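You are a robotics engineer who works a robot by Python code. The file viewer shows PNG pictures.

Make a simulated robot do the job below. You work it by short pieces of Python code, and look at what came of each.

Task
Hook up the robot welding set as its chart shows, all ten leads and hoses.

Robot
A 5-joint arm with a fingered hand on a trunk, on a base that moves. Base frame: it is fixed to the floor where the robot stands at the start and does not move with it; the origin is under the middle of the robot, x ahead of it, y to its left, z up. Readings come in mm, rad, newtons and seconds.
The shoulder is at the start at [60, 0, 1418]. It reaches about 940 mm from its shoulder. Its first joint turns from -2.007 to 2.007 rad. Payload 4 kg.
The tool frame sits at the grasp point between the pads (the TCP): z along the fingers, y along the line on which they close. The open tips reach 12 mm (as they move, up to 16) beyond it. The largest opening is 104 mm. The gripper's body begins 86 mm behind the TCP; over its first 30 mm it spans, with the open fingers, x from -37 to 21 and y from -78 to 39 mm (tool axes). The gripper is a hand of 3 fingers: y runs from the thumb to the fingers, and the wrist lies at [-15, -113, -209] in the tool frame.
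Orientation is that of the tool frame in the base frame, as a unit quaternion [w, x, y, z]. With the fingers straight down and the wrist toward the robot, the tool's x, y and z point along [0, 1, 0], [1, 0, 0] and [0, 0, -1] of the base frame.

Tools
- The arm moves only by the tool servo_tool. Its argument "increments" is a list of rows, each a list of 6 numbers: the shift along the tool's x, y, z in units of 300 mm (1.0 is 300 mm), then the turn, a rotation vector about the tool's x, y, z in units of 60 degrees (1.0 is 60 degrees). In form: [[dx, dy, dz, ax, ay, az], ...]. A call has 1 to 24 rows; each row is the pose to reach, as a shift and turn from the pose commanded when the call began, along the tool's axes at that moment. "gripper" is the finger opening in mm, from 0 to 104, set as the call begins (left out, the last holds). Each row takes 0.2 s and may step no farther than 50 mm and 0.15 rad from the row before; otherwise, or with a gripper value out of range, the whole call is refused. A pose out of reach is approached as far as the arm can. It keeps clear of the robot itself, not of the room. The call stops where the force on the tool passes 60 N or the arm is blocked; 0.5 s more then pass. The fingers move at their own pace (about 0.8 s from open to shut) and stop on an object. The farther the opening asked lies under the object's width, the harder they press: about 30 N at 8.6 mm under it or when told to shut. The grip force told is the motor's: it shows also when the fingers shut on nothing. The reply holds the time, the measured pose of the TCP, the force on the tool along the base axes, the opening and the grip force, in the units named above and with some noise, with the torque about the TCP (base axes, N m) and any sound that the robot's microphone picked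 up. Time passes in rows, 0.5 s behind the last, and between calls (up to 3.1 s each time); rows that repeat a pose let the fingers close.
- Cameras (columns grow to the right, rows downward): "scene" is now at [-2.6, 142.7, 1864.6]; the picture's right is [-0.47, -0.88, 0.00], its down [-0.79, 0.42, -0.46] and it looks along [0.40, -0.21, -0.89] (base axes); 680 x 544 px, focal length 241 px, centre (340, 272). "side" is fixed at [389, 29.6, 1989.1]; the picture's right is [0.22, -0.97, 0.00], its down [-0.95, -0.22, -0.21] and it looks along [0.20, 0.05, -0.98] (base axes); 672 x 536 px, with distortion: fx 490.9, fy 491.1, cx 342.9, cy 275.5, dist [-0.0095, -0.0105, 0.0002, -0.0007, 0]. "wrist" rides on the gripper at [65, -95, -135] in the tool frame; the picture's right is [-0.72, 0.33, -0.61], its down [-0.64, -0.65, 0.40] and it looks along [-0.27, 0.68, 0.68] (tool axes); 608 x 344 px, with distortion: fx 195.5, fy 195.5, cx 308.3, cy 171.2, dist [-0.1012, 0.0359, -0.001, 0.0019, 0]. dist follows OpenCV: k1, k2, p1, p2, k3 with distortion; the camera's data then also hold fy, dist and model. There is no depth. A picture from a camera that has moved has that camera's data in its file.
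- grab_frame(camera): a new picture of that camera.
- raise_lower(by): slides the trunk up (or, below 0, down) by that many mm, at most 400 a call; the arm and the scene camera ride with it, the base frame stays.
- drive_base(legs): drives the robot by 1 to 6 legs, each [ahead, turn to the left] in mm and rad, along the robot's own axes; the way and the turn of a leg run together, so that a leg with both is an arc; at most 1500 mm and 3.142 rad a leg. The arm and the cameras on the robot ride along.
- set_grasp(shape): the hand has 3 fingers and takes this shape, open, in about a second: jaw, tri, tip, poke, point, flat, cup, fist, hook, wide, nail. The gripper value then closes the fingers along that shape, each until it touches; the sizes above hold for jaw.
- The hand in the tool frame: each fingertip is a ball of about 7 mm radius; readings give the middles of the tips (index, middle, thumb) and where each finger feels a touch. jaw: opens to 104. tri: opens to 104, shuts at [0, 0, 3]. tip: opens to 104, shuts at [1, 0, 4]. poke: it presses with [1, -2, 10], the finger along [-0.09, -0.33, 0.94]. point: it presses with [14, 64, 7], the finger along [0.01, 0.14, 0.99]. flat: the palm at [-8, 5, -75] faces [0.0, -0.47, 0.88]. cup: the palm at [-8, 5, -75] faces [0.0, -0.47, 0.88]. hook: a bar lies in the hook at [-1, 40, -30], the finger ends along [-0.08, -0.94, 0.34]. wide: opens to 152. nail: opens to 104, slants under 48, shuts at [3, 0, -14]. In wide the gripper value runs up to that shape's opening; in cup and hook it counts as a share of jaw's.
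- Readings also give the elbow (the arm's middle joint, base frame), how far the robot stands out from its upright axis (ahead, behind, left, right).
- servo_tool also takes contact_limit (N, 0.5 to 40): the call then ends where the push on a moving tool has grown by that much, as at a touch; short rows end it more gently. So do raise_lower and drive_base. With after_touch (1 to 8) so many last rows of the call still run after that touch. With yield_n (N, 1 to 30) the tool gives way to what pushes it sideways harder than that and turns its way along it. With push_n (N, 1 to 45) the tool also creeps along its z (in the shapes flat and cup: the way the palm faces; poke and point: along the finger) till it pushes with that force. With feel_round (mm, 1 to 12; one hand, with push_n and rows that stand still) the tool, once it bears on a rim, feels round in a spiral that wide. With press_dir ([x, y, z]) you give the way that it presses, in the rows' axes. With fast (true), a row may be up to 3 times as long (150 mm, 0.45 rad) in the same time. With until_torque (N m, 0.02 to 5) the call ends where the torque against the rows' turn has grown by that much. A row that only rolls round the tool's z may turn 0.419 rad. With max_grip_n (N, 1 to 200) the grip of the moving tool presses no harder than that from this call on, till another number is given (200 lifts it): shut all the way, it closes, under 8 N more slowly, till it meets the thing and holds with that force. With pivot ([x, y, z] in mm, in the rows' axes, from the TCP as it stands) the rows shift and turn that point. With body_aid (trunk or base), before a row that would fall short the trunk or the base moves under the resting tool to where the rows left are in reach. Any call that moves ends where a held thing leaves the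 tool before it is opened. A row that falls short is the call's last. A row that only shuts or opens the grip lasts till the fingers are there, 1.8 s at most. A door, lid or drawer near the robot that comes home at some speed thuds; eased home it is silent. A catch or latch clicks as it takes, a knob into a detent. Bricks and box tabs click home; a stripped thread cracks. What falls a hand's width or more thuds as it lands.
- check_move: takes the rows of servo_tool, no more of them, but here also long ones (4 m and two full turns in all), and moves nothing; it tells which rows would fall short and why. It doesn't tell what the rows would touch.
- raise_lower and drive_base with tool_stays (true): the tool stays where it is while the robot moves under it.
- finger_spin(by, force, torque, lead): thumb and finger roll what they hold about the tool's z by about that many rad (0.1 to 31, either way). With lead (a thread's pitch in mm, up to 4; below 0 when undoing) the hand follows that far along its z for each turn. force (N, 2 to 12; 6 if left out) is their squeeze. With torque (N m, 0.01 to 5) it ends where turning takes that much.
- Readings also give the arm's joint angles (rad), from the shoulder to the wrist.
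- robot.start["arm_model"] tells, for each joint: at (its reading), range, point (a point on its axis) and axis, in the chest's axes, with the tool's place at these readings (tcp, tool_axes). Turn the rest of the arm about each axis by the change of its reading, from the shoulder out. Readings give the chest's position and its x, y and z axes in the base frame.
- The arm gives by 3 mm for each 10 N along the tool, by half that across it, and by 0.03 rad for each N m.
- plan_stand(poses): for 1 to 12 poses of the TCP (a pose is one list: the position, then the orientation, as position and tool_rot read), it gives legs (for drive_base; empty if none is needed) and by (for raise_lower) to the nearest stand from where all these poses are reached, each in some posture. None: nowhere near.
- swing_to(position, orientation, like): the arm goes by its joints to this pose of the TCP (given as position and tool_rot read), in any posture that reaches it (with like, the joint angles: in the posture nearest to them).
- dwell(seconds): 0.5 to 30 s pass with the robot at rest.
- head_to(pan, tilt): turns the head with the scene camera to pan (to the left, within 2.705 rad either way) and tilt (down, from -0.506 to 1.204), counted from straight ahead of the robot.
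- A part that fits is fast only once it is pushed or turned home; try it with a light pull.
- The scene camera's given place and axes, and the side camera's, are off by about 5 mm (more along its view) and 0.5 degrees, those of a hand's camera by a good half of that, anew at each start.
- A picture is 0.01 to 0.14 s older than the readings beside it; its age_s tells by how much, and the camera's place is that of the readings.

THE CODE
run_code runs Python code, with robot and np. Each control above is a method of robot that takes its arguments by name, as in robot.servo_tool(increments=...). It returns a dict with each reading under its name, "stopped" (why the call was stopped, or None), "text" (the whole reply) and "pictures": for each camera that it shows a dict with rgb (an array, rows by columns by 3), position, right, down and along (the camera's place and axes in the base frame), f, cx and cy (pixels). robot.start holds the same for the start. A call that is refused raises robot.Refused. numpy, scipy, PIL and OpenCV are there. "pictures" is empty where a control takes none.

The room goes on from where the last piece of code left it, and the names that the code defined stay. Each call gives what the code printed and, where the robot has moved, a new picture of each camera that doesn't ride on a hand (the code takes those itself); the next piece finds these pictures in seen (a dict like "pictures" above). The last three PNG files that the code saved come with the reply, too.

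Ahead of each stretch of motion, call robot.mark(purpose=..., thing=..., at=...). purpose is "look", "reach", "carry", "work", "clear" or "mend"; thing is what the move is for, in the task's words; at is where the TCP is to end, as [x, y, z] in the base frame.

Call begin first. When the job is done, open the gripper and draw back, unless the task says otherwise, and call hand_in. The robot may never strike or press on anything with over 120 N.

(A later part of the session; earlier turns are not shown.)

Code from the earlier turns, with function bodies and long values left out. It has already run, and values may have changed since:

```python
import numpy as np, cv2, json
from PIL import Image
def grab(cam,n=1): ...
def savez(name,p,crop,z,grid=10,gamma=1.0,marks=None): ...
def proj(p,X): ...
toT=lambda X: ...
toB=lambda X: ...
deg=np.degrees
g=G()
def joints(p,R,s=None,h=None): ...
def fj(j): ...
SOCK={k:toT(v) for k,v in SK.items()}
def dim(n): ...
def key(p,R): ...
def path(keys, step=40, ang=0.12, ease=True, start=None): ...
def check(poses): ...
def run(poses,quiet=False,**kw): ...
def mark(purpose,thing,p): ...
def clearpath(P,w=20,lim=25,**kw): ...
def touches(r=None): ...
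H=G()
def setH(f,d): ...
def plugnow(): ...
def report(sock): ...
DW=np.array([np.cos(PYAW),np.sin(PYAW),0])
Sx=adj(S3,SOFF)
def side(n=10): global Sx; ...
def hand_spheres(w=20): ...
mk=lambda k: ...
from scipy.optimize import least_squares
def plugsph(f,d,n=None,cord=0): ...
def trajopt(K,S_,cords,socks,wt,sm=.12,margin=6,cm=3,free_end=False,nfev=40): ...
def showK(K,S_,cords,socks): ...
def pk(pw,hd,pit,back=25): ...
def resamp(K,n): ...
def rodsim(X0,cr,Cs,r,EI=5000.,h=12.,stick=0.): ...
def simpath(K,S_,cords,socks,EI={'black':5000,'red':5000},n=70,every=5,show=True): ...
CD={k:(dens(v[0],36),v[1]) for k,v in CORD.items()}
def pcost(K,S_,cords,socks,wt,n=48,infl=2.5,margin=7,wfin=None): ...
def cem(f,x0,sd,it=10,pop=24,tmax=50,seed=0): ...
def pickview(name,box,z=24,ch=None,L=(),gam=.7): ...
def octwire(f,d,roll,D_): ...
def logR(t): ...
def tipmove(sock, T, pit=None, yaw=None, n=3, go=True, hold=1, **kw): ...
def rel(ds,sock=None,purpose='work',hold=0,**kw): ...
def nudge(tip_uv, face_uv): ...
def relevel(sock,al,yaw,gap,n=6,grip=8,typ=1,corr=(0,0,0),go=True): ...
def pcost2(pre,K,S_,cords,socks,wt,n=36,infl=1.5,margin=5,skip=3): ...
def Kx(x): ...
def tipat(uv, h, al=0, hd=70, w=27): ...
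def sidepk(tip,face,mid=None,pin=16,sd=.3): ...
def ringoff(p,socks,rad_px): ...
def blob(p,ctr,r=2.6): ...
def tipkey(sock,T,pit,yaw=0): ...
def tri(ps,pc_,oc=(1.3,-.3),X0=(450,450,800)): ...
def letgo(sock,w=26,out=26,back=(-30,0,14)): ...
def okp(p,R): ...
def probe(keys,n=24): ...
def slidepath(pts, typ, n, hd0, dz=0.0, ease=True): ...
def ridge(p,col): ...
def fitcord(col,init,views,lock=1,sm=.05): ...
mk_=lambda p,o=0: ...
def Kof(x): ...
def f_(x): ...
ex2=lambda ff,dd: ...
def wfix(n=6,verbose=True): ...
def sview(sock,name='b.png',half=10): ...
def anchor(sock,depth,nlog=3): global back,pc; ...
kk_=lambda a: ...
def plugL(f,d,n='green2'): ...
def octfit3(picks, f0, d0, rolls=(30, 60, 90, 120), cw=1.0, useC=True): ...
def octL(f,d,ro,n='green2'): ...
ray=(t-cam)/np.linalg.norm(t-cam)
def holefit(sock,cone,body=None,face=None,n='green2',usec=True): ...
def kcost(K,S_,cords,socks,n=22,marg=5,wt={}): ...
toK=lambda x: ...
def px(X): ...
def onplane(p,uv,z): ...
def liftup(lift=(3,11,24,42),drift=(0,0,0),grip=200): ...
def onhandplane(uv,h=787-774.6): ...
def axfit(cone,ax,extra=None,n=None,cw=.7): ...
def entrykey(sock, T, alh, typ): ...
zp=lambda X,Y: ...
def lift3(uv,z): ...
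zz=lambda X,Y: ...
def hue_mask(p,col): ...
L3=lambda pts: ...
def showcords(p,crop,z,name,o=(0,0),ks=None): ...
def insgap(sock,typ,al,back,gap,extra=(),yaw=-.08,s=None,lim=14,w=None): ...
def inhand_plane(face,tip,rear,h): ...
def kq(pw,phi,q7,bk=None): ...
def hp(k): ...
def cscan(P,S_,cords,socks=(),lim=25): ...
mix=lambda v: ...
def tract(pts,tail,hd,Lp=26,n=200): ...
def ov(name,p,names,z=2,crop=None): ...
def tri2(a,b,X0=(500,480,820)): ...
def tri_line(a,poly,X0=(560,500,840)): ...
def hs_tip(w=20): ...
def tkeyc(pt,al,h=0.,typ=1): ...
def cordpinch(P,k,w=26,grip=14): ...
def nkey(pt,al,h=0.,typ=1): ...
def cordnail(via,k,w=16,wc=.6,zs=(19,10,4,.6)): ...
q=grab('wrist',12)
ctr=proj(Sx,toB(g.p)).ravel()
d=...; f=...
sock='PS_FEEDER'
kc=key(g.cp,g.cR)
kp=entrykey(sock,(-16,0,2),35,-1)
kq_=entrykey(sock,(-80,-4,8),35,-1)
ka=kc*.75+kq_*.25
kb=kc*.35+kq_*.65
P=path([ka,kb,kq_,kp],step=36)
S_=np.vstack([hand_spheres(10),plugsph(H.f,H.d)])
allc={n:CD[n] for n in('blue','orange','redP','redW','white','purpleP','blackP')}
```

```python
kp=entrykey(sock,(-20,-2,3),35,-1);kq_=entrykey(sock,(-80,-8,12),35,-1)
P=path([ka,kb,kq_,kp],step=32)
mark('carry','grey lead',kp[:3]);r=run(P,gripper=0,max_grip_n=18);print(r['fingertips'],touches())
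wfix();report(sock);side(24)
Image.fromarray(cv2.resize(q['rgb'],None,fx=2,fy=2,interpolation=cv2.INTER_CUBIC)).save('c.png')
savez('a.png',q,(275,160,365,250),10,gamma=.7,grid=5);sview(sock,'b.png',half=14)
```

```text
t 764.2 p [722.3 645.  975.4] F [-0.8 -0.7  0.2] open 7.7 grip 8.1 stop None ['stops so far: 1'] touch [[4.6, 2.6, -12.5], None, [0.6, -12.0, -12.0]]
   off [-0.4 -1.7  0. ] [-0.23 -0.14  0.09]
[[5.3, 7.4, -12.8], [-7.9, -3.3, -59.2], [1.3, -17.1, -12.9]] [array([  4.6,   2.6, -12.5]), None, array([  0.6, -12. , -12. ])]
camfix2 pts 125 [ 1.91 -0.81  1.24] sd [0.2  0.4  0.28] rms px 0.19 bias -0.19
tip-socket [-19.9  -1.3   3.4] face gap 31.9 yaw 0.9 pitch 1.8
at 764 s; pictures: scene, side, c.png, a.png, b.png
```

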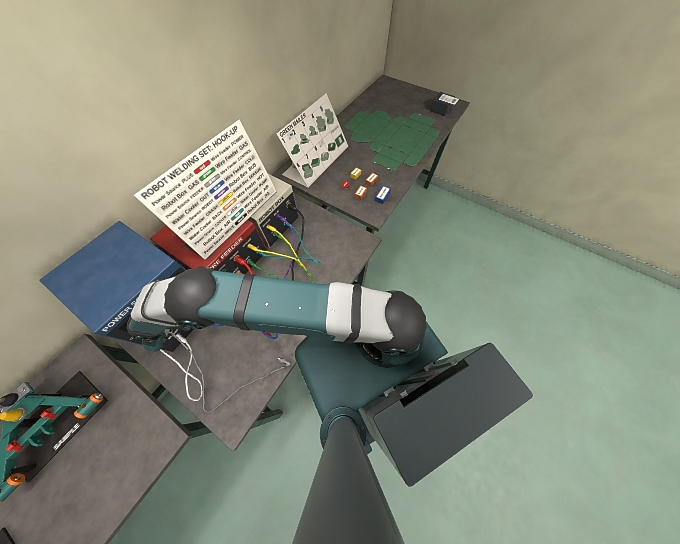

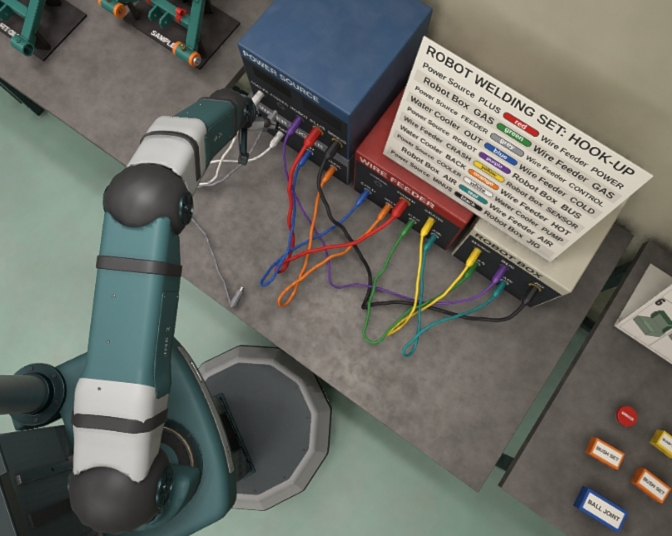

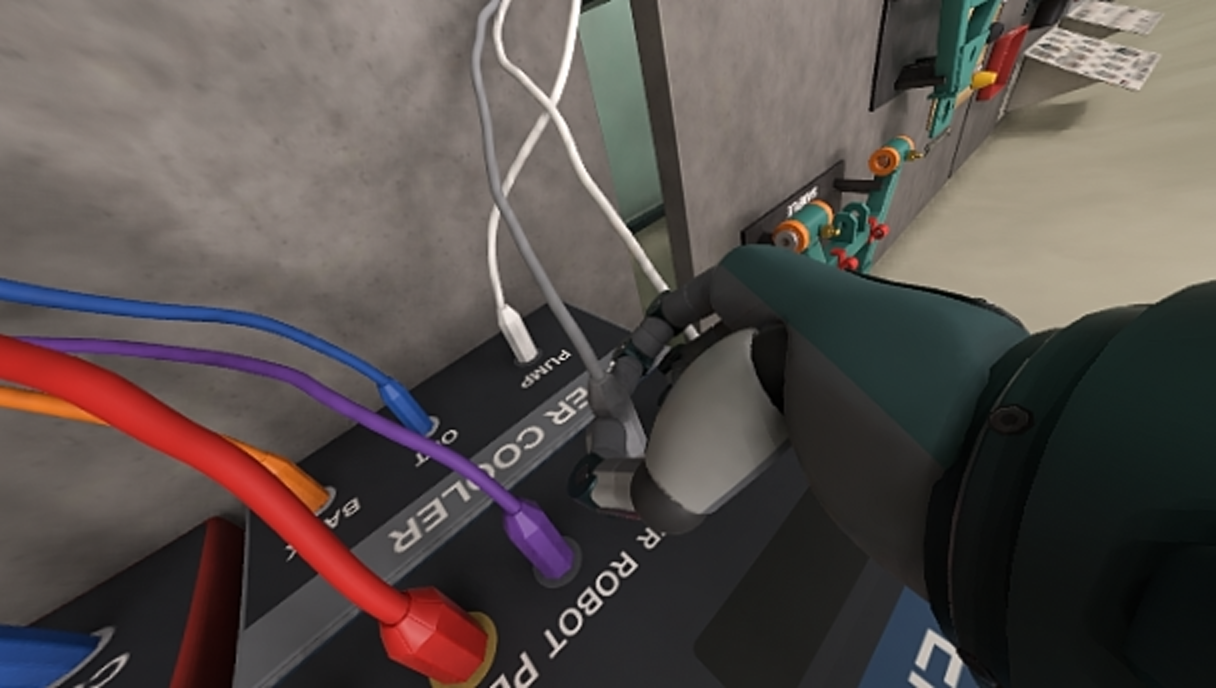

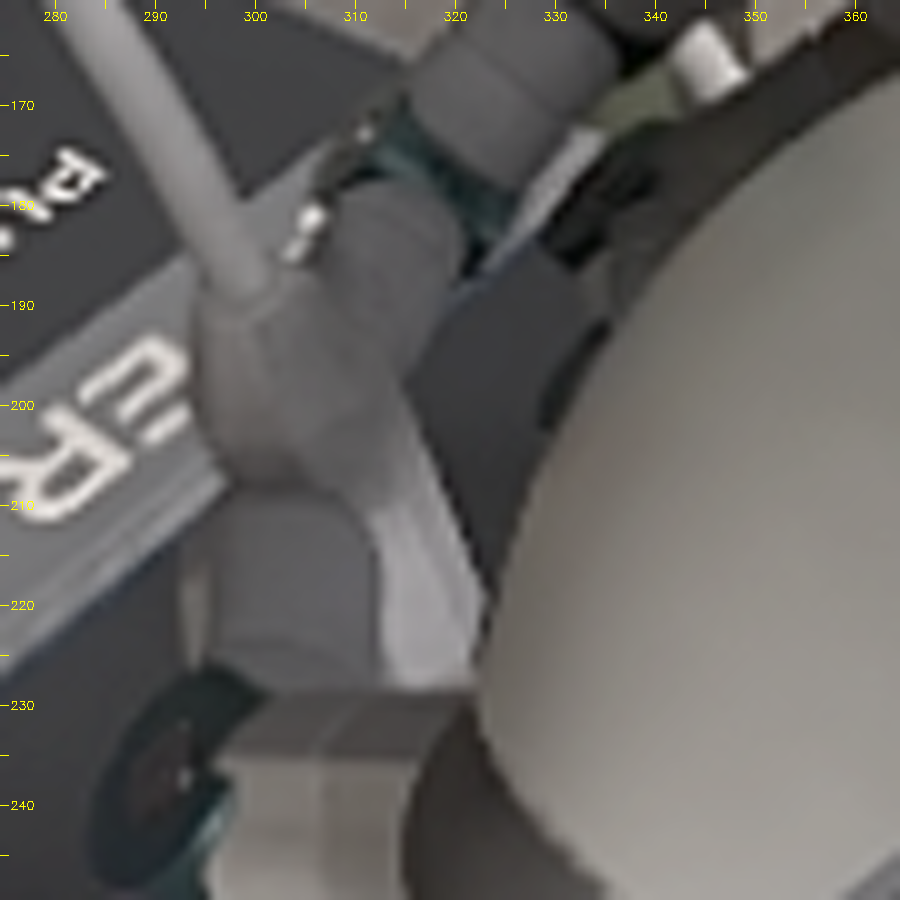

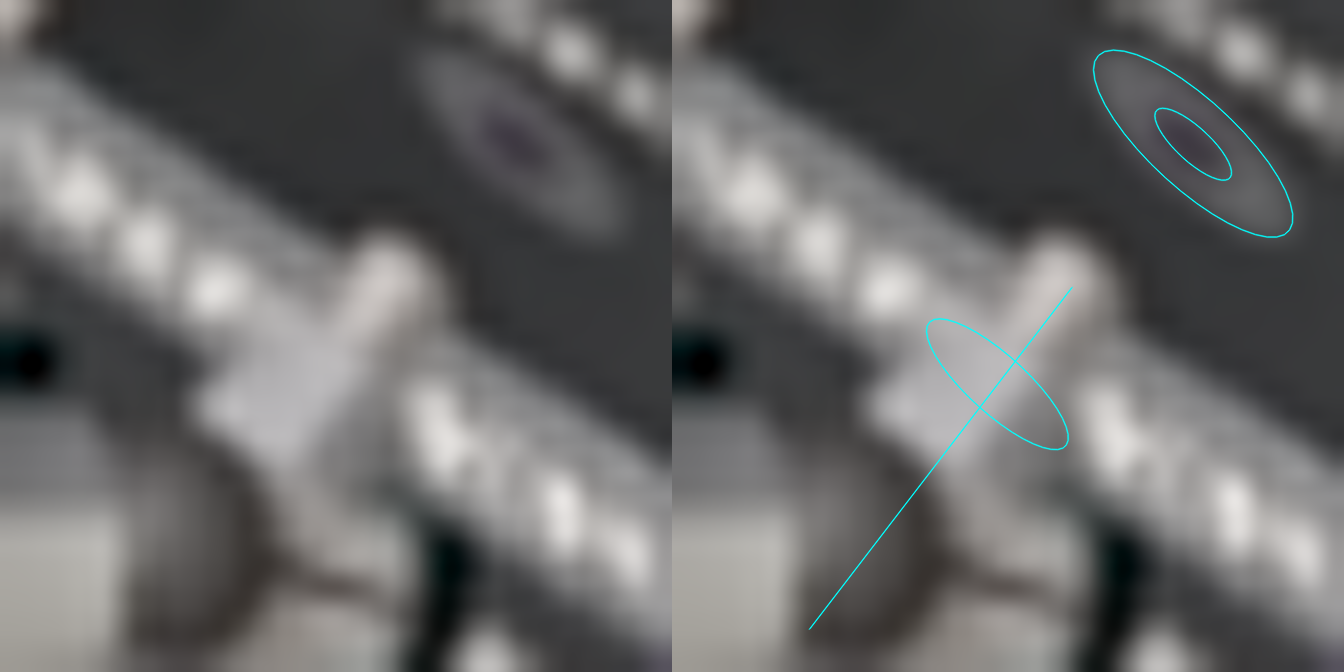

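```python
print(len(g.log))
for l in g.log[-140:]:
    t=touches(l)
    if t[0] is not None and t[2] is not None and l['gripper_width']<16:
        ft=np.array(l['fingertips']);print(l['t'],l['gripper_width'],l['finger_force'],ft[0],ft[2],round(float(np.linalg.norm(ft[0]-ft[2])),1),round(float(np.linalg.norm(t[0]-t[2])),1))
print(g.r['text'])
```

```text
363
506.4 7.0 30.1 [  2.9   9.2 -13.6] [ -0.6 -12.2 -15.7] 21.8 14.6
507.2 7.0 29.7 [  2.9   9.2 -13.6] [ -0.6 -12.2 -15.7] 21.8 15.7
508.3 7.0 30.7 [  2.4  10.5 -13.9] [ -0.6 -12.2 -15.7] 23.0 15.5
510.0 7.1 8.6 [  3.2  11.3 -13.5] [  1.3 -12.7 -14.2] 24.1 14.6
511.2 5.8 29.8 [  3.2   9.3 -13.6] [  0.5 -12.5 -14.9] 22.0 14.5
512.7 6.4 30.0 [  3.2   9.3 -13.6] [ -2.5 -12.3 -15.3] 22.4 15.1
513.6 6.0 29.6 [  3.2   9.3 -13.6] [ -2.5 -12.3 -15.3] 22.4 14.5
514.3 5.9 30.0 [  3.2   9.3 -13.6] [ -1.  -12.4 -16.3] 22.3 14.6
538.1 9.2 7.0 [  3.1  10.8 -13.5] [  2.8 -14.  -14.1] 24.8 16.1
539.0 7.2 13.3 [  6.5   9.6 -13.5] [  2.8 -14.  -14.1] 23.9 16.0
540.4 6.9 13.8 [  3.5   9.9 -12.9] [  1.6 -13.1 -15.4] 23.2 15.7
543.0 6.8 12.9 [  3.1  10.7 -12.9] [  1.6 -13.1 -15.4] 24.0 14.6
545.2 6.8 14.0 [  4.5  10.3 -13.5] [  2.2 -12.5 -15. ] 23.0 14.7
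546.8 6.8 25.6 [  4.5  10.3 -13.5] [  2.2 -12.5 -15. ] 23.0 15.0
548.8 6.9 7.6 [  2.6  10.4 -12.5] [  1.9 -13.3 -15.5] 23.9 16.3
551.0 7.0 29.7 [  2.8  10.9 -12.3] [ -1.5 -12.1 -16.2] 23.7 15.1
551.7 6.3 29.8 [  3.6  11.1 -12.5] [ -1.4 -11.5 -15.5] 23.3 13.8
565.0 11.3 7.3 [  3.3  11.8 -13.9] [  2.9 -13.7 -16.1] 25.6 18.5
567.9 9.1 7.6 [  3.   10.5 -13.6] [  2.3 -13.6 -16.4] 24.3 14.8
570.5 8.5 7.5 [  3.9   9.6 -13.6] [  2.3 -13.6 -16.4] 23.4 15.8
573.9 6.9 30.2 [  2.2   9.  -14.6] [  2.1 -11.9 -15.8] 20.9 14.1
578.0 6.9 29.9 [  2.2   9.  -14.6] [  2.1 -11.9 -15.8] 20.9 14.2
579.9 6.9 30.1 [  2.2  10.3 -14. ] [  2.1 -11.9 -15.8] 22.3 13.4
581.7 7.1 29.7 [  3.3   8.8 -13.7] [  3.2 -11.6 -16.7] 20.6 15.0
583.3 6.9 29.7 [  2.3   9.9 -14.6] [  2.6 -11.7 -15.8] 21.6 14.8
584.5 6.4 8.2 [  3.9  10.2 -13.4] [  4.6 -12.9 -15.7] 23.2 14.4
590.4 7.3 3.1 [  2.9  10.2 -14.6] [  2.5 -12.7 -16.1] 23.0 12.1
593.3 9.6 7.0 [  3.3  10.7 -13.9] [  2.3 -11.6 -15.9] 22.4 11.4
594.4 8.7 4.1 [  3.4  11.4 -14.2] [  1.7 -12.3 -15.1] 23.8 12.9
596.1 8.1 3.1 [  2.8  10.4 -12.4] [  1.7 -12.3 -15.1] 22.9 13.0
598.0 8.1 5.5 [  4.   10.6 -13.3] [  3.1 -11.3 -14.5] 22.0 12.3
599.5 6.9 7.2 [  3.8   8.6 -14.6] [  3.1 -10.4 -16.1] 19.1 11.8
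601.3 3.9 7.1 [  4.5   6.3 -14.4] [  4.9  -8.  -15.5] 14.3 8.0
603.2 0.0 7.3 [  5.    5.  -14.5] [  4.6  -6.8 -16.1] 11.9 5.3
606.6 9.3 8.0 [  3.   11.2 -14.2] [  3.  -14.4 -14.5] 25.6 16.1
608.4 9.7 8.1 [  3.   11.2 -14.2] [  3.4 -14.1 -16.2] 25.4 15.3
610.1 9.0 18.2 [  3.   11.2 -14.2] [  3.7 -13.  -16.7] 24.3 13.7
611.4 8.7 25.7 [  3.   11.2 -14.2] [  3.5 -13.5 -15.7] 24.8 15.5
612.9 9.0 26.0 [  3.   11.2 -14.2] [  3.8 -11.4 -15.9] 22.7 14.7
613.6 8.2 25.7 [  3.1   9.9 -13.9] [  3.8 -11.4 -15.9] 21.4 15.4
626.2 9.5 7.1 [  3.2  11.3 -14.2] [  2.5 -13.8 -15.2] 25.1 18.8
628.0 9.1 6.5 [  3.1  10.3 -13.2] [  1.7 -14.2 -15. ] 24.6 16.6
631.0 7.6 21.9 [  3.4  10.3 -12.6] [  1.4 -13.  -16.1] 23.6 13.5
634.8 7.5 21.2 [  3.4  10.3 -12.6] [  3.8 -13.3 -14.8] 23.7 14.5
635.6 7.5 22.6 [  3.4  10.3 -12.6] [  3.8 -13.3 -14.8] 23.7 14.8
637.2 7.5 22.2 [  3.4  10.3 -12.6] [  3.8 -13.3 -14.8] 23.7 15.0
638.3 7.5 22.1 [  3.4  10.3 -12.6] [  3.8 -13.3 -14.8] 23.7 14.9
639.7 7.4 22.3 [  4.5  10.2 -14.1] [  2.  -12.9 -15.3] 23.3 14.8
641.4 7.3 9.2 [  4.    9.9 -12.8] [  2.8 -13.3 -13.9] 23.3 15.3
642.9 6.8 23.9 [  3.1   9.1 -14. ] [  1.8 -15.  -13.4] 24.1 17.2
644.4 6.6 24.0 [  2.2  10.4 -13.3] [  1.8 -15.  -13.4] 25.4 14.9
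645.1 6.5 23.8 [  3.4   8.6 -14.5] [  1.8 -15.  -13.4] 23.7 15.8
654.5 14.7 7.5 [  4.2   8.1 -14.6] [  1.1 -21.6 -15.1] 29.9 26.2
656.7 12.0 8.2 [  3.3   7.6 -13.6] [  3.6 -18.  -16.4] 25.8 16.1
657.5 12.4 8.0 [  3.9   7.7 -15.3] [  2.1 -17.5 -15.5] 25.3 16.5
658.2 12.4 7.5 [  3.9   7.7 -15.3] [  2.1 -17.5 -15.5] 25.3 16.0
660.7 6.9 16.2 [  4.9   9.2 -12.5] [  2.3 -14.7 -14.7] 24.1 15.7
665.3 5.5 15.6 [  3.2   8.9 -12.6] [  2.3 -14.7 -14.7] 23.7 15.3
666.7 5.5 16.1 [  3.2   8.9 -12.6] [  2.3 -14.7 -14.7] 23.7 16.2
668.0 5.5 15.8 [  3.2   8.9 -12.6] [  3.4 -15.4 -13.6] 24.3 15.6
669.1 5.5 16.5 [  3.2   8.9 -12.6] [  2.2 -15.5 -14.3] 24.5 16.9
670.8 5.4 15.5 [  4.9   8.9 -12.5] [  2.2 -15.5 -14.3] 24.6 14.8
672.4 5.4 15.4 [  4.9   8.9 -12.5] [  2.2 -15.5 -14.3] 24.6 15.6
673.7 5.1 16.0 [  4.9   8.9 -12.5] [  3.8 -14.7 -13.3] 23.6 15.0
675.6 4.7 7.6 [  3.6   9.7 -10.8] [  3.8 -14.7 -13.3] 24.5 17.0
677.1 4.2 21.9 [  4.    9.3 -11.9] [  3.8 -14.7 -13.3] 24.0 16.1
678.8 4.3 22.2 [  4.    9.3 -11.9] [  3.8 -15.5 -14.1] 24.9 14.6
679.5 3.8 22.3 [  4.    9.3 -11.9] [  3.1 -15.6 -14.4] 25.0 16.5
689.4 14.6 8.2 [  2.2  13.9 -13.3] [  1.8 -16.9 -15.3] 30.9 22.7
692.6 12.5 23.9 [  2.7  13.  -13. ] [  2.4 -16.7 -14.7] 29.8 21.7
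696.1 12.5 24.4 [  2.7  13.  -13. ] [  1.7 -16.2 -14.7] 29.3 22.3
698.9 12.2 23.3 [  2.7  13.  -13. ] [  3.2 -16.9 -14.4] 29.9 20.9
701.1 12.1 30.1 [  2.7  13.  -13. ] [  4.  -16.1 -15.6] 29.2 20.3
703.1 12.1 30.5 [  2.7  13.  -13. ] [  2.3 -15.9 -15.3] 29.0 21.0
704.8 12.3 16.3 [  3.   14.5 -12.1] [  1.1 -17.4 -13.6] 32.0 22.2
706.3 12.3 19.7 [  4.   14.  -13.4] [  1.8 -17.1 -14.9] 31.2 22.3
708.0 11.8 29.9 [  2.9  13.8 -11.9] [  1.5 -16.3 -15.3] 30.3 20.9
709.1 11.8 29.6 [  2.9  13.8 -11.9] [  2.1 -16.5 -14.7] 30.4 21.3
709.8 11.7 30.4 [  2.9  13.8 -11.9] [  2.4 -16.1 -15. ] 30.1 20.7
730.5 15.5 0.1 [  3.8  15.2 -14.1] [  2.1 -16.1 -14.9] 31.4 25.0
731.6 1.9 3.0 [  4.4   3.6 -12.5] [  3.2 -14.  -14.8] 17.8 16.1
741.9 5.8 6.0 [  4.4   5.5 -14. ] [  3.1 -14.1 -14.7] 19.7 16.0
759.5 10.7 8.2 [  4.6   7.  -13.3] [  1.6 -20.  -13.5] 27.2 16.3
761.2 10.6 7.0 [  4.9   6.  -15.5] [  2.2 -18.7 -14.9] 24.9 16.0
764.2 7.7 8.1 [  5.3   7.4 -12.8] [  1.3 -17.1 -12.9] 24.8 15.1
t: 764.2
position: [913.1, 323.2, 974.8]
tool_rot: [0.24, 0.094, 0.927, -0.272]
ft_force: [-1.0, -0.3, 0.2]
wrist_torque: [0.01, 0.03, 0.0]
gripper_width: 7.7
finger_force: 8.1
shape: nail
fingertips: [[5.3, 7.4, -12.8], [-7.9, -3.3, -59.2], [1.3, -17.1, -12.9]]
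touch: [[4.6, 2.6, -12.5], -, [0.6, -12.0, -12.0]]
joint angles: [-1.014, 1.244, 0.0, 1.148, 0.0, 0.223, -1.419]
elbow: [544.3, 309.9, 1423.2]
joints allow a turn about the tool's z of: [0.0, -0.349]
trunk travel left (down, up): [-863.0, 127.0]
robot x, y, heading: [178.7, 312.8, -0.892]
stands out: [480.0, 286.0, 629.0, 326.0]
chest position: [173.5, 314.7, 1349.5]
chest axes: [[0.6312, -0.7756, -0.0001], [0.7756, 0.6312, -0.0003], [0.0003, 0.0001, 1.0]]
head pan, tilt: [-0.489, 1.098]
stops so far: 1
at 764 s; pictures: none, as the robot has not moved
```

```python
wfix(16,verbose=False);side(40)
f,d=plugnow()
pickview('a.png',(286,178,328,232),z=20,L=plugL(f,d,'grey1'),gam=.8)
ctr=proj(Sx,toB(f+6*d)).ravel();x0,y0=int(ctr[0])-11,int(ctr[1])-11;print(x0,y0)
I=Sx['fl'][y0:y0+22,x0:x0+22].mean(2);np.set_printoptions(linewidth=200);print(np.arange(x0,x0+22));
for j in range(22):print(y0+j,' '.join('%3d'%v for v in I[j]))
np.set_printoptions(linewidth=140)
savez('b.png',Sx,(x0,y0,x0+22,y0+22),40,gamma=.7,grid=2)
print(proj(Sx,toB(SOCK[sock])),proj(Sx,toB(f+12*d)),proj(Sx,toB(f))); print(toT(Sx['position']))
```

```text
262 102
[262 263 264 265 266 267 268 269 270 271 272 273 274 275 276 277 278 279 280 281 282 283]
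102  28  28  29  29  29  29  29  30  30  31  31  31  31  32  41  50  47  42  42  58 112  98
103  46  30  28  30  29  30  30  30  31  30  30  31  31  32  41  55  57  53  44  36  55  62
104  78  53  37  31  29  30  30  30  30  30  30  30  30  30  34  50  55  49  51  46  35  34
105  84  81  70  48  35  30  30  30  30  30  30  30  30  30  31  38  51  40  38  47  45  34
106 113  85  79  76  62  41  30  29  30  30  30  30  30  31  31  32  41  45  38  39  50  46
107 150 114  78  81  83  70  47  34  29  29  30  31  30  30  31  31  33  40  46  47  52  55
108 152 132  97  99  80  79  74  61  39  29  29  29  29  28  30  31  32  33  37  48  56  57
109 117 102 132 140  99  80  81  80  69  50  35  29  43  42  31  29  31  31  31  34  42  49
110  80  89 135 149 104 105 101  84  81  84  67  60  98  98  61  33  30  31  32  32  32  34
111  56  73 100 123 104 141 147 113  84  81  83  97 132 134  96  51  31  31  33  32  32  32
112  37  47  63  86  97 153 149 121 112  99  91 116 138 120  92  62  32  30  32  33  33  32
113  36  36  39  55  74  99 105 113 122 118 112 129 126  96  77  62  36  29  32  33  33  33
114  35  36  35  35  42  68  83 103 114 122 126 122 100  80  80  83  65  43  34  32  33  33
115  36  36  36  34  33  53  91 112 118 124 129 123  95  79  89  89  80  78  58  40  33  32
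116  39  35  36  35  41  83 120 122 123 125 124 103  83  87 123 128  86  87  83  69  52  36
117  57  38  36  37  41  79 117 124 126 125 107  84  76  79 128 153 105 101  90  88  85  62
118  72  53  43  43  41  44  66 107 126 117  87  76  68  67 116 164 144 118 113  89  88  85
119  75  65  53  54  49  41  37  61  99  99  80  74  65  62  90 140 110 126 103 111 106  85
120  79  74  64  65  56  47  38  41  75  93  87  70  56  47  62  87  97 117 102 126 163 102
121 100  99  77  71  59  49  40  34  58  88  95  85  75  63  41  46  67  97 104 118 165 126
122 121 119  82  66  57  48  40  34  50  80  93 102 103  90  43  20  32  66  82  99 149 122
123 121 118  76  57  52  46  39  31  36  53  78  97 102  96  47  16  19  40  50  71  94  88
[280.197 105.494] [275.167 111.437] [272.052 115.492]
[ 349.725  175.105 1991.488]
at 764 s; pictures: a.png, b.png
```

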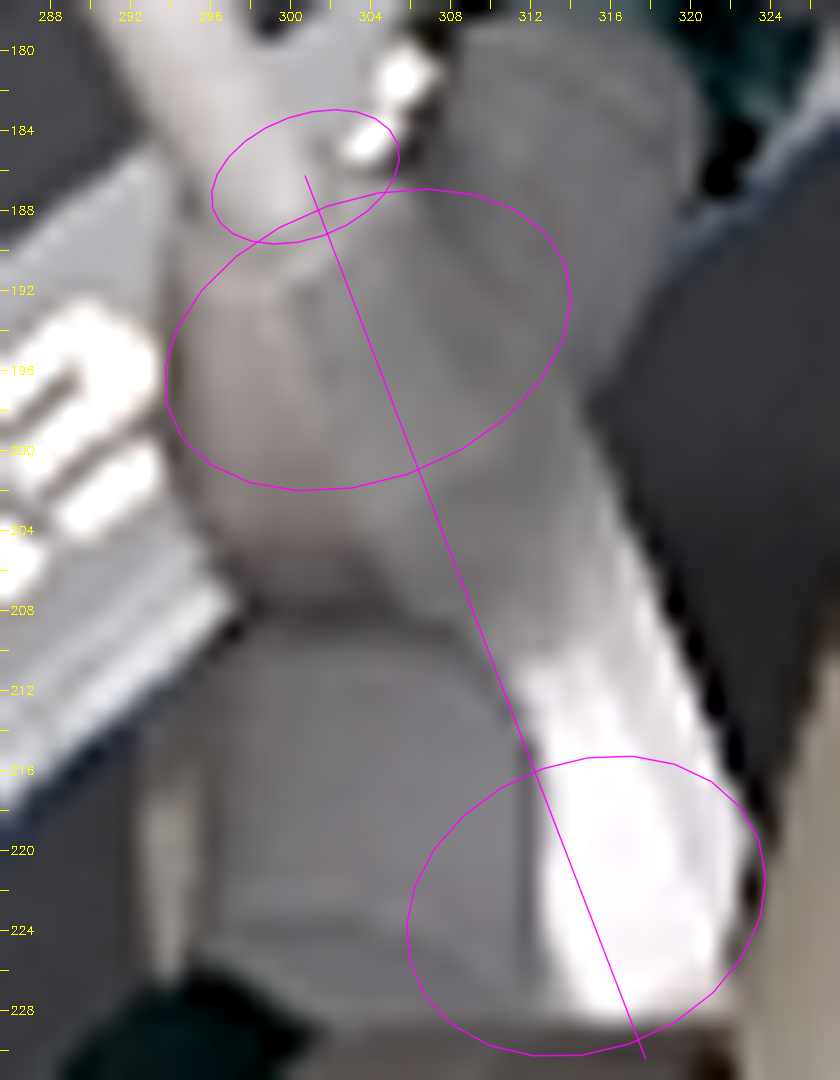

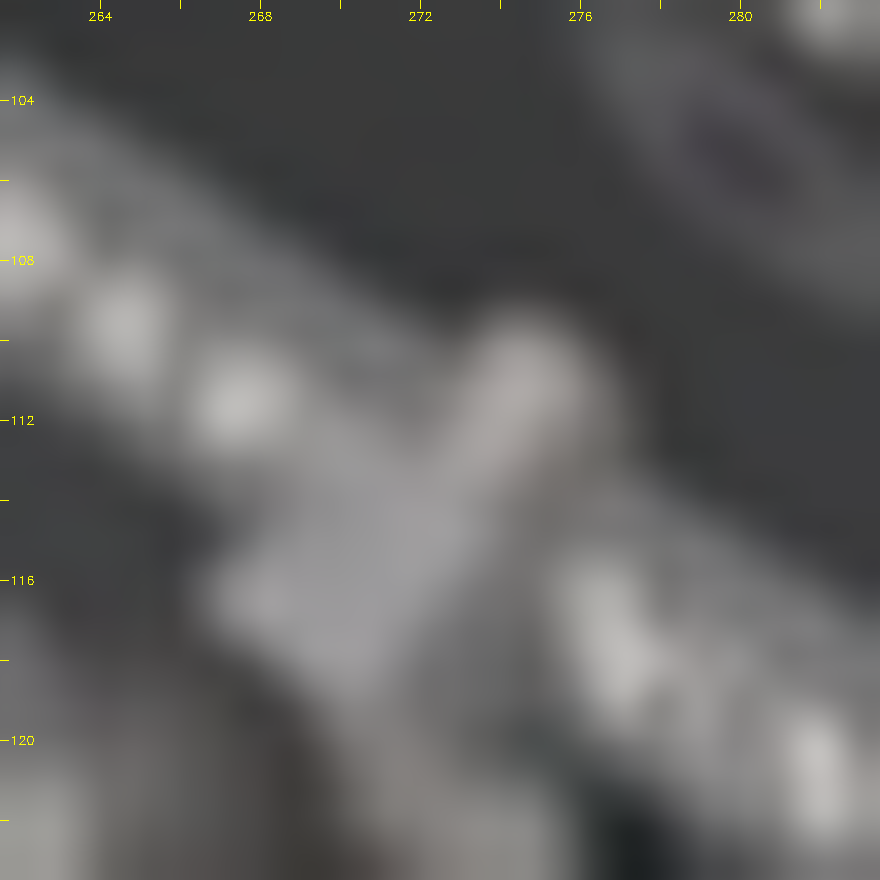

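```python
def silfit(cone,edges,tip=None,face=None,rb=8.05,cw=.7,n=None,soff=(0,0),extra=None,csd=.7):
    D_=dim(n or H.n);m=np.mean([np.mean([g.p+g.R@touches(l)[i] for i in(0,2)],0) for l in g.log[-1:]],0);o_=toT(q['position']);rays=[toT(ray(q,np.array(e,float))) for e in edges]
    def un(x):
        d=x[3:]/np.linalg.norm(x[3:]);return g.p+g.R@x[:3],g.R@d
    def rs(x):
        f,d=un(x);r=list((proj(q,toB(f-(D_['L']+D_['CE'])*d)).ravel()-cone)/csd)
        for v in rays:
            n_=np.cross(v,d);n_/=np.linalg.norm(n_);r.append((abs((f-o_)@n_)-rb)/.35)
        r+=list(((m-f)-((m-f)@d)*d)/cw);r.append((np.linalg.norm(x[3:])-1)*10)
        if tip is not None:r+=list((proj(Sx,toB(f+D_['pin']*d)).ravel()+soff-tip)/.3)
        if face is not None:r+=list((proj(Sx,toB(f)).ravel()+soff-face)/.5)
        if extra is not None:r+=list(extra(f,d))
        return np.array(r)
    o=least_squares(rs,np.r_[H.f,H.d]);f,d=un(o.x);print('res',o.fun.round(1));print('in hand',(g.R.T@(f-g.p)).round(1),(g.R.T@d).round(3),'alpha %.1f'%deg(np.arcsin((g.R.T@d)[2])),'back %.1f'%((f-m)@d),'pitch %.1f heading %.1f'%(deg(np.arcsin(d[2])),deg(np.arctan2(d[1],d[0]))),'tip-sock',(f+D_['pin']*d-SOCK[sock]).round(1));return f,d
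E=[(314.6,198),(318.6,208),(322.3,218),(293.9,200),(296.2,205)]
f,d=silfit((298.7,188.2),E,(275.1,111.1),(272.0,115.3),soff=(-.15,-.1))
f2,d2=silfit((298.7,188.2),E,(275.1,111.1),(272.0,115.3),soff=(-.15,-.1),cw=3)
f2,d2=silfit((298.7,188.2),E,(275.1,111.1),(272.0,115.3),soff=(-.15,-.1),csd=3)
```

```text
Traceback (most recent call last):
  File "code503", line 16, in <module>
    f,d=silfit((298.7,188.2),E,(275.1,111.1),(272.0,115.3),soff=(-.15,-.1))
        ~~~~~~^^^^^^^^^^^^^^^^^^^^^^^^^^^^^^^^^^^^^^^^^^^^^^^^^^^^^^^^^^^^^
  File "code503", line 2, in silfit
    D_=dim(n or H.n);m=np.mean([np.mean([g.p+g.R@touches(l)[i] for i in(0,2)],0) for l in g.log[-1:]],0);o_=toT(q['position']);rays=[toT(ray(q,np.array(e,float))) for e in edges]
                                                                                                                                         ~~~^^^^^^^^^^^^^^^^^^^^^
TypeError: 'numpy.ndarray' object is not callable
at 764 s; pictures: none, as the robot has not moved
```

```python
def ray(p,uv):
    c=np.array(p['position'],float);M=np.array([p['right'],p['down'],p['along']],float).T
    o=least_squares(lambda x:proj(p,c+200*(M@np.r_[x,1])).ravel()-uv,[0.,0.]);v=M@np.r_[o.x,1];return v/np.linalg.norm(v)
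f,d=silfit((298.7,188.2),E,(275.1,111.1),(272.0,115.3),soff=(-.15,-.1))
f2,d2=silfit((298.7,188.2),E,(275.1,111.1),(272.0,115.3),soff=(-.15,-.1),cw=3)
f2,d2=silfit((298.7,188.2),E,(275.1,111.1),(272.0,115.3),soff=(-.15,-.1),csd=3)
```

```text
res [ 1.1 -0.6 -0.2  0.1 -0.2 -0.7 -0.4 -0.   0.2  0.3 -0.  -0.2 -0.   0.2 -0.2]
in hand [-16.1  -4.5   0.1] [-0.84   0.009  0.542] alpha 32.8 back 22.4 pitch 1.1 heading 3.2 tip-sock [-18.8  -0.3   2. ]
res [ 1.  -0.5 -0.1  0.3 -0.1 -0.6 -0.3  0.  -0.1  0.3 -0.  -0.3 -0.1  0.1 -0.3]
in hand [-16.1  -3.7   0.8] [-0.837  0.02   0.547] alpha 33.2 back 22.9 pitch 0.5 heading 3.5 tip-sock [-18.4   0.3   0.9]
res [ 0.3 -0.3 -0.5  0.1 -0.1 -0.3 -0.1 -0.   0.1  0.2 -0.  -0.   0.1  0.2 -0.1]
in hand [-16.1  -4.9  -0.2] [-0.843 -0.008  0.537] alpha 32.5 back 22.2 pitch 1.8 heading 2.4 tip-sock [-19.   -0.7   2.4]
at 764 s; pictures: none, as the robot has not moved
```

```python
setH(f,d);report(sock)
t=plugnow()[0]+12*plugnow()[1]-SOCK[sock];lat=t-(t@DW)*DW;print(lat)
cv,cz=-lat[1]-.2,-lat[2]+.6
r=rel([(6,cv*.6,cz*.6),(11,cv,cz),(15,cv,cz),(18,cv,cz),(20.5,cv,cz),(23,cv,cz)],sock,hold=1,contact_limit=3)
sview(sock,'b.png',half=12)
```

```text
tip-socket [-18.8  -0.3   2. ] face gap 30.8 yaw 3.1 pitch 1.1
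[ 0.    -0.275  1.963]
t 766.2 p [743.6 646.4 974.8] F [-0.1 -2.   0.9] open 5.6 grip 11.4 stop stopped in row 7: the force on the tool changed by as much as was asked; the commanded pose now lies on the row's line, as far along as the tool got ['stops so far: 1'] touch [[6.9, 4.3, -12.0], None, [3.0, -11.7, -10.4]]
tip-socket [ 2.  -0.3  0.6] face gap 10.0 yaw 2.2 pitch 1.4
  F [-0.1 -2.   0.9] [ 0.01 -0.02 -0.06] defl [-0.   1.7  0.3] [] [[8.3, 7.2, -11.9], [-7.9, -3.3, -59.2], [4.3, -17.1, -14.5]]
at 766 s; pictures: scene, side, b.png
```

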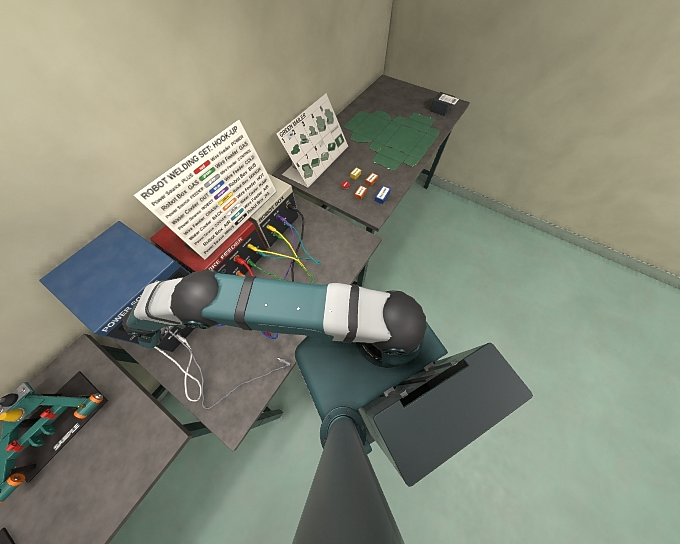

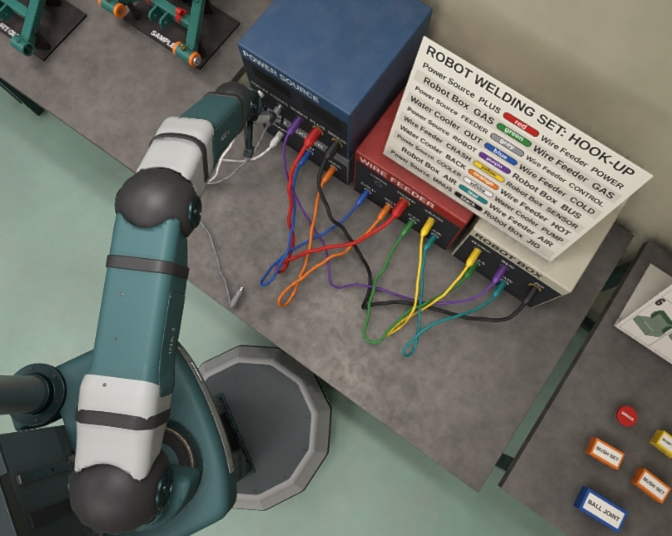

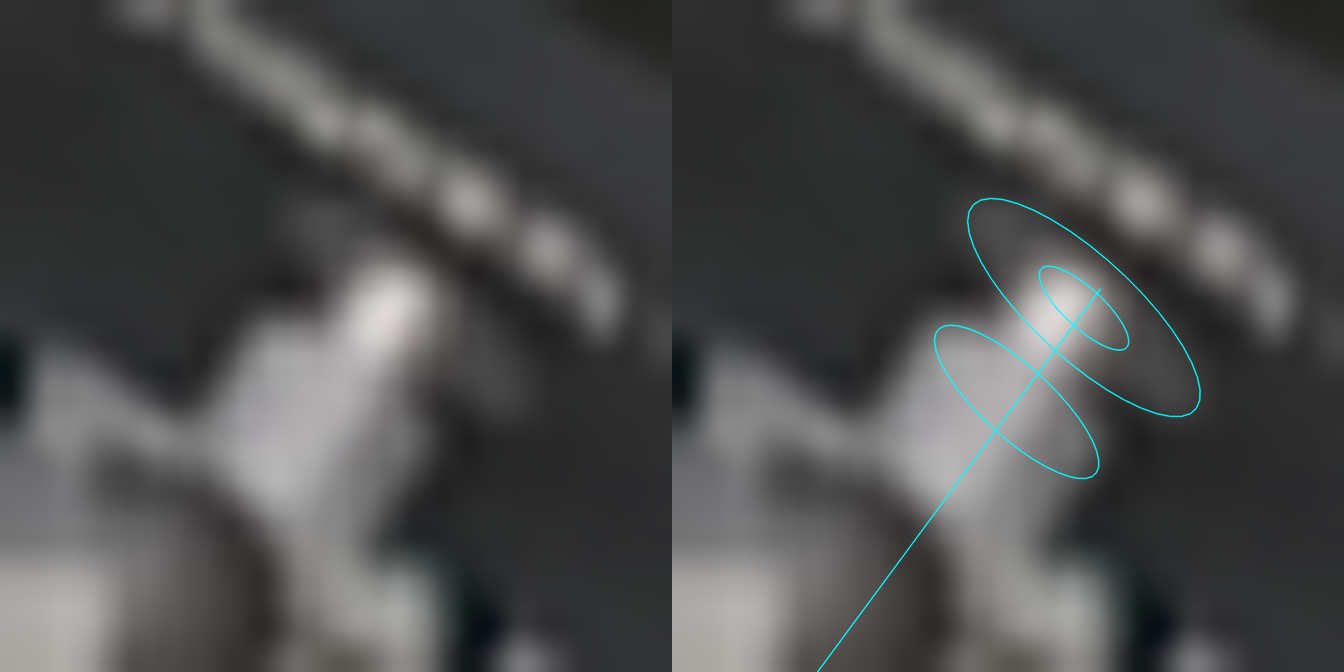

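```python
wfix(16,verbose=False);side(40)
f,d=plugnow()
pickview('a.png',(280,172,328,232),z=18,L=plugL(f,d,'grey1'),gam=.8)
x0,y0=267,97
I=Sx['fl'][y0:y0+20,x0:x0+20].mean(2);print('   ',' '.join('%3d'%v for v in range(x0,x0+20)))
for j in range(20):print(y0+j,' '.join('%3d'%v for v in I[j]))
savez('b.png',Sx,(x0,y0,x0+20,y0+20),40,gamma=.7,grid=2)
Image.fromarray(cv2.resize(q['rgb'],None,fx=2,fy=2,interpolation=cv2.INTER_CUBIC)).save('c.png')
print(proj(Sx,toB(SOCK[sock])),proj(Sx,toB(f+12*d)),proj(Sx,toB(f)));print(g.r['text'])
```

```text
267 268 269 270 271 272 273 274 275 276 277 278 279 280 281 282 283 284 285 286
97  27  27  27  28  27  28  42  62  78  73  51  32  29  31  31  32  33  33  34  34
98  26  26  26  27  28  28  28  36  56  77  76  52  43  31  30  32  33  33  34  34
99  26  26  26  27  28  28  28  28  29  48  90  77  86  54  34  31  31  32  33  34
100  26  26  27  28  28  28  28  28  25  27  42  50  69  79  58  46  34  30  32  33
101  26  26  27  27  27  28  27  27  27  28  28  30  46  67  64  87  64  35  31  32
102  27  27  27  27  27  28  28  27  28  35  41  37  33  33  48  96  84  49  46  35
103  28  28  28  27  27  27  28  27  28  35  43  44  45  34  28  46  53  61  88  61
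104  29  29  28  28  27  28  28  27  26  27  39  55  80  73  42  27  28  48  82  70
105  30  29  29  29  28  28  27  26  27  26  39  85 135 133  73  37  26  27  39  54
106  32  30  28  29  29  28  26  32  53  59  67 118 157 125  73  43  33  26  24  34
107  42  44  34  28  28  27  26  49  90 103 104 124 134  90  55  42  39  31  25  27
108  60  71  62  39  27  25  35  72 101 112 116 118  99  62  40  38  41  35  28  27
109  69  80  81  71  50  36  56  92 105 115 118 114  85  57  31  28  36  34  28  27
110  77  86  73  75  85  71  80 100 114 119 116  97  73  64  36  23  26  27  25  26
111  66  75  54  46  59  63  72 103 122 121 107  81  68  56  31  23  25  25  25  26
112  68  70  50  42  43  41  44  74 112 114  95  79  64  39  24  25  26  26  26  26
113  71  74  62  56  52  45  35  39  72  93  86  77  52  28  24  26  27  27  27  27
114  77  80  72  65  62  50  40  32  44  79  87  77  44  32  27  26  27  27  28  27
115 102 105  94  74  65  52  42  33  31  67  88  91  72  67  42  25  26  29  29  29
116 116 120 106  73  61  50  42  34  30  61  82  98 100 100  57  24  22  30  30  29
[280.197 105.494] [280.786 104.804] [277.789 108.861]
t: 766.2
position: [933.0, 315.4, 972.7]
tool_rot: [0.243, 0.102, 0.926, -0.271]
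ft_force: [-0.8, -1.8, 0.9]
wrist_torque: [0.0, -0.02, -0.06]
gripper_width: 5.6
finger_force: 11.4
shape: nail
fingertips: [[8.3, 7.2, -11.9], [-7.9, -3.3, -59.2], [4.3, -17.1, -14.5]]
touch: [[6.9, 4.3, -12.0], -, [3.0, -11.7, -10.4]]
joint angles: [-1.0, 1.302, 0.0, 1.03, 0.0, 0.272, -1.414]
elbow: [544.4, 303.4, 1407.4]
joints allow a turn about the tool's z of: [0.0, -0.349]
trunk travel left (down, up): [-863.0, 127.0]
robot x, y, heading: [178.7, 312.8, -0.892]
stands out: [496.0, 286.0, 641.0, 326.0]
chest position: [173.2, 314.4, 1349.6]
chest axes: [[0.631, -0.7758, -0.0001], [0.7758, 0.631, 0.0], [0.0, -0.0001, 1.0]]
head pan, tilt: [-0.489, 1.098]
stops so far: 1
stopped in row 7: the force on the tool changed by as much as was asked; the commanded pose now lies on the row's line, as far along as the tool got
at 766 s; pictures: a.png, b.png, c.png
```

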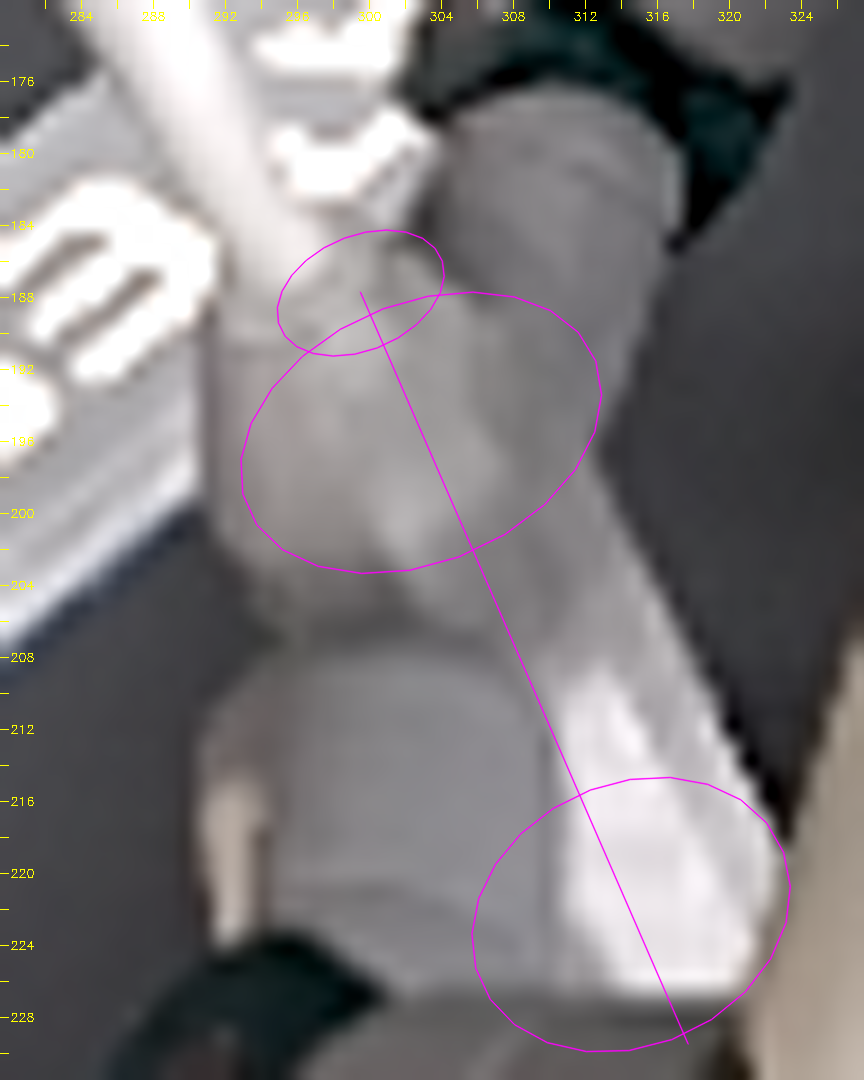

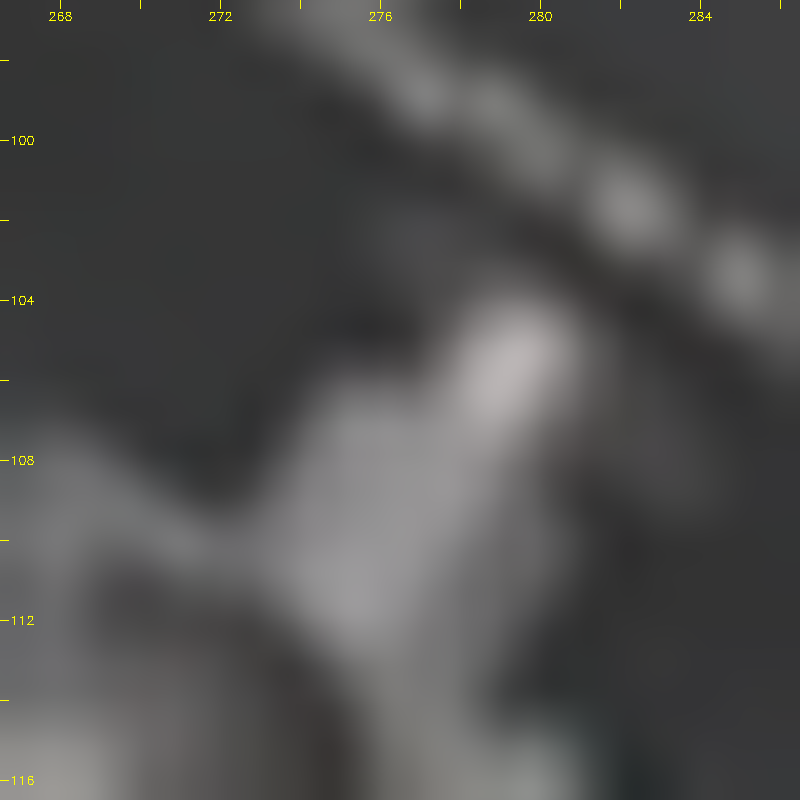

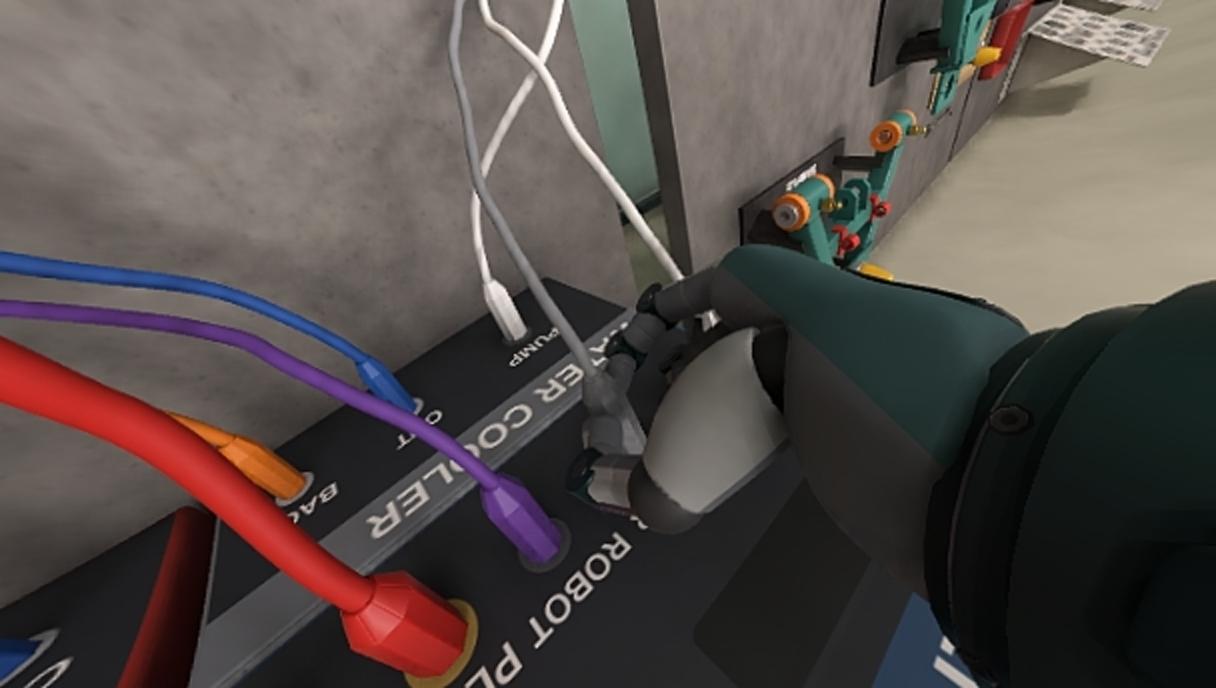

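```python
E=[(312.8,197),(317.5,207),(322.2,217),(291,199),(293.5,204.5)]
f,d=silfit((296.2,186.8),E,None,(277.4,109.3),soff=(-.15,-.1),extra=lambda f,d:((f+12*d-SOCK[sock])[1:])/.5);setH(f,d)
r=rel([(0,-.8,.4),(1,-1,.5),(2.2,-1,.5),(3.5,-1,.5)],sock,hold=2,gripper=0,max_grip_n=20,contact_limit=6)
sview(sock,'b.png',half=12)
```

```text
res [-0.2 -0.2  0.5  0.6  0.6 -0.1  1.2 -0.   0.5 -0.5 -0.  -0.1 -0.4  0.9  0.3]
in hand [-15.2  -3.8   0.2] [-0.866  0.019  0.499] alpha 29.9 back 23.1 pitch 3.7 heading 4.1 tip-sock [1.2 0.4 0.1]
t 768.0 p [744.7 646.3 973.4] F [-2.1  1.2 -1.1] open 3.6 grip 20.0 stop stopped in row 6: the force on the tool changed by as much as was asked; the commanded pose now lies on the row's line, as far along as the tool got ['mean force: [-4.07, 2.79, -3.23]', 'stops so far: 1'] touch [[2.2, 4.0, -10.2], None, [1.7, -11.3, -10.8]]
tip-socket [ 2.1  0.3 -1.6] face gap 9.9 yaw 4.0 pitch 3.3
  F [-4.8  1.  -3.2] [-0.02  0.04  0.01] defl [-0.2  2.4 -0.8] [] [[3.9, 8.9, -10.9], [-7.9, -3.3, -59.2], [2.7, -16.0, -14.2]]
at 768 s; pictures: scene, side, b.png
```

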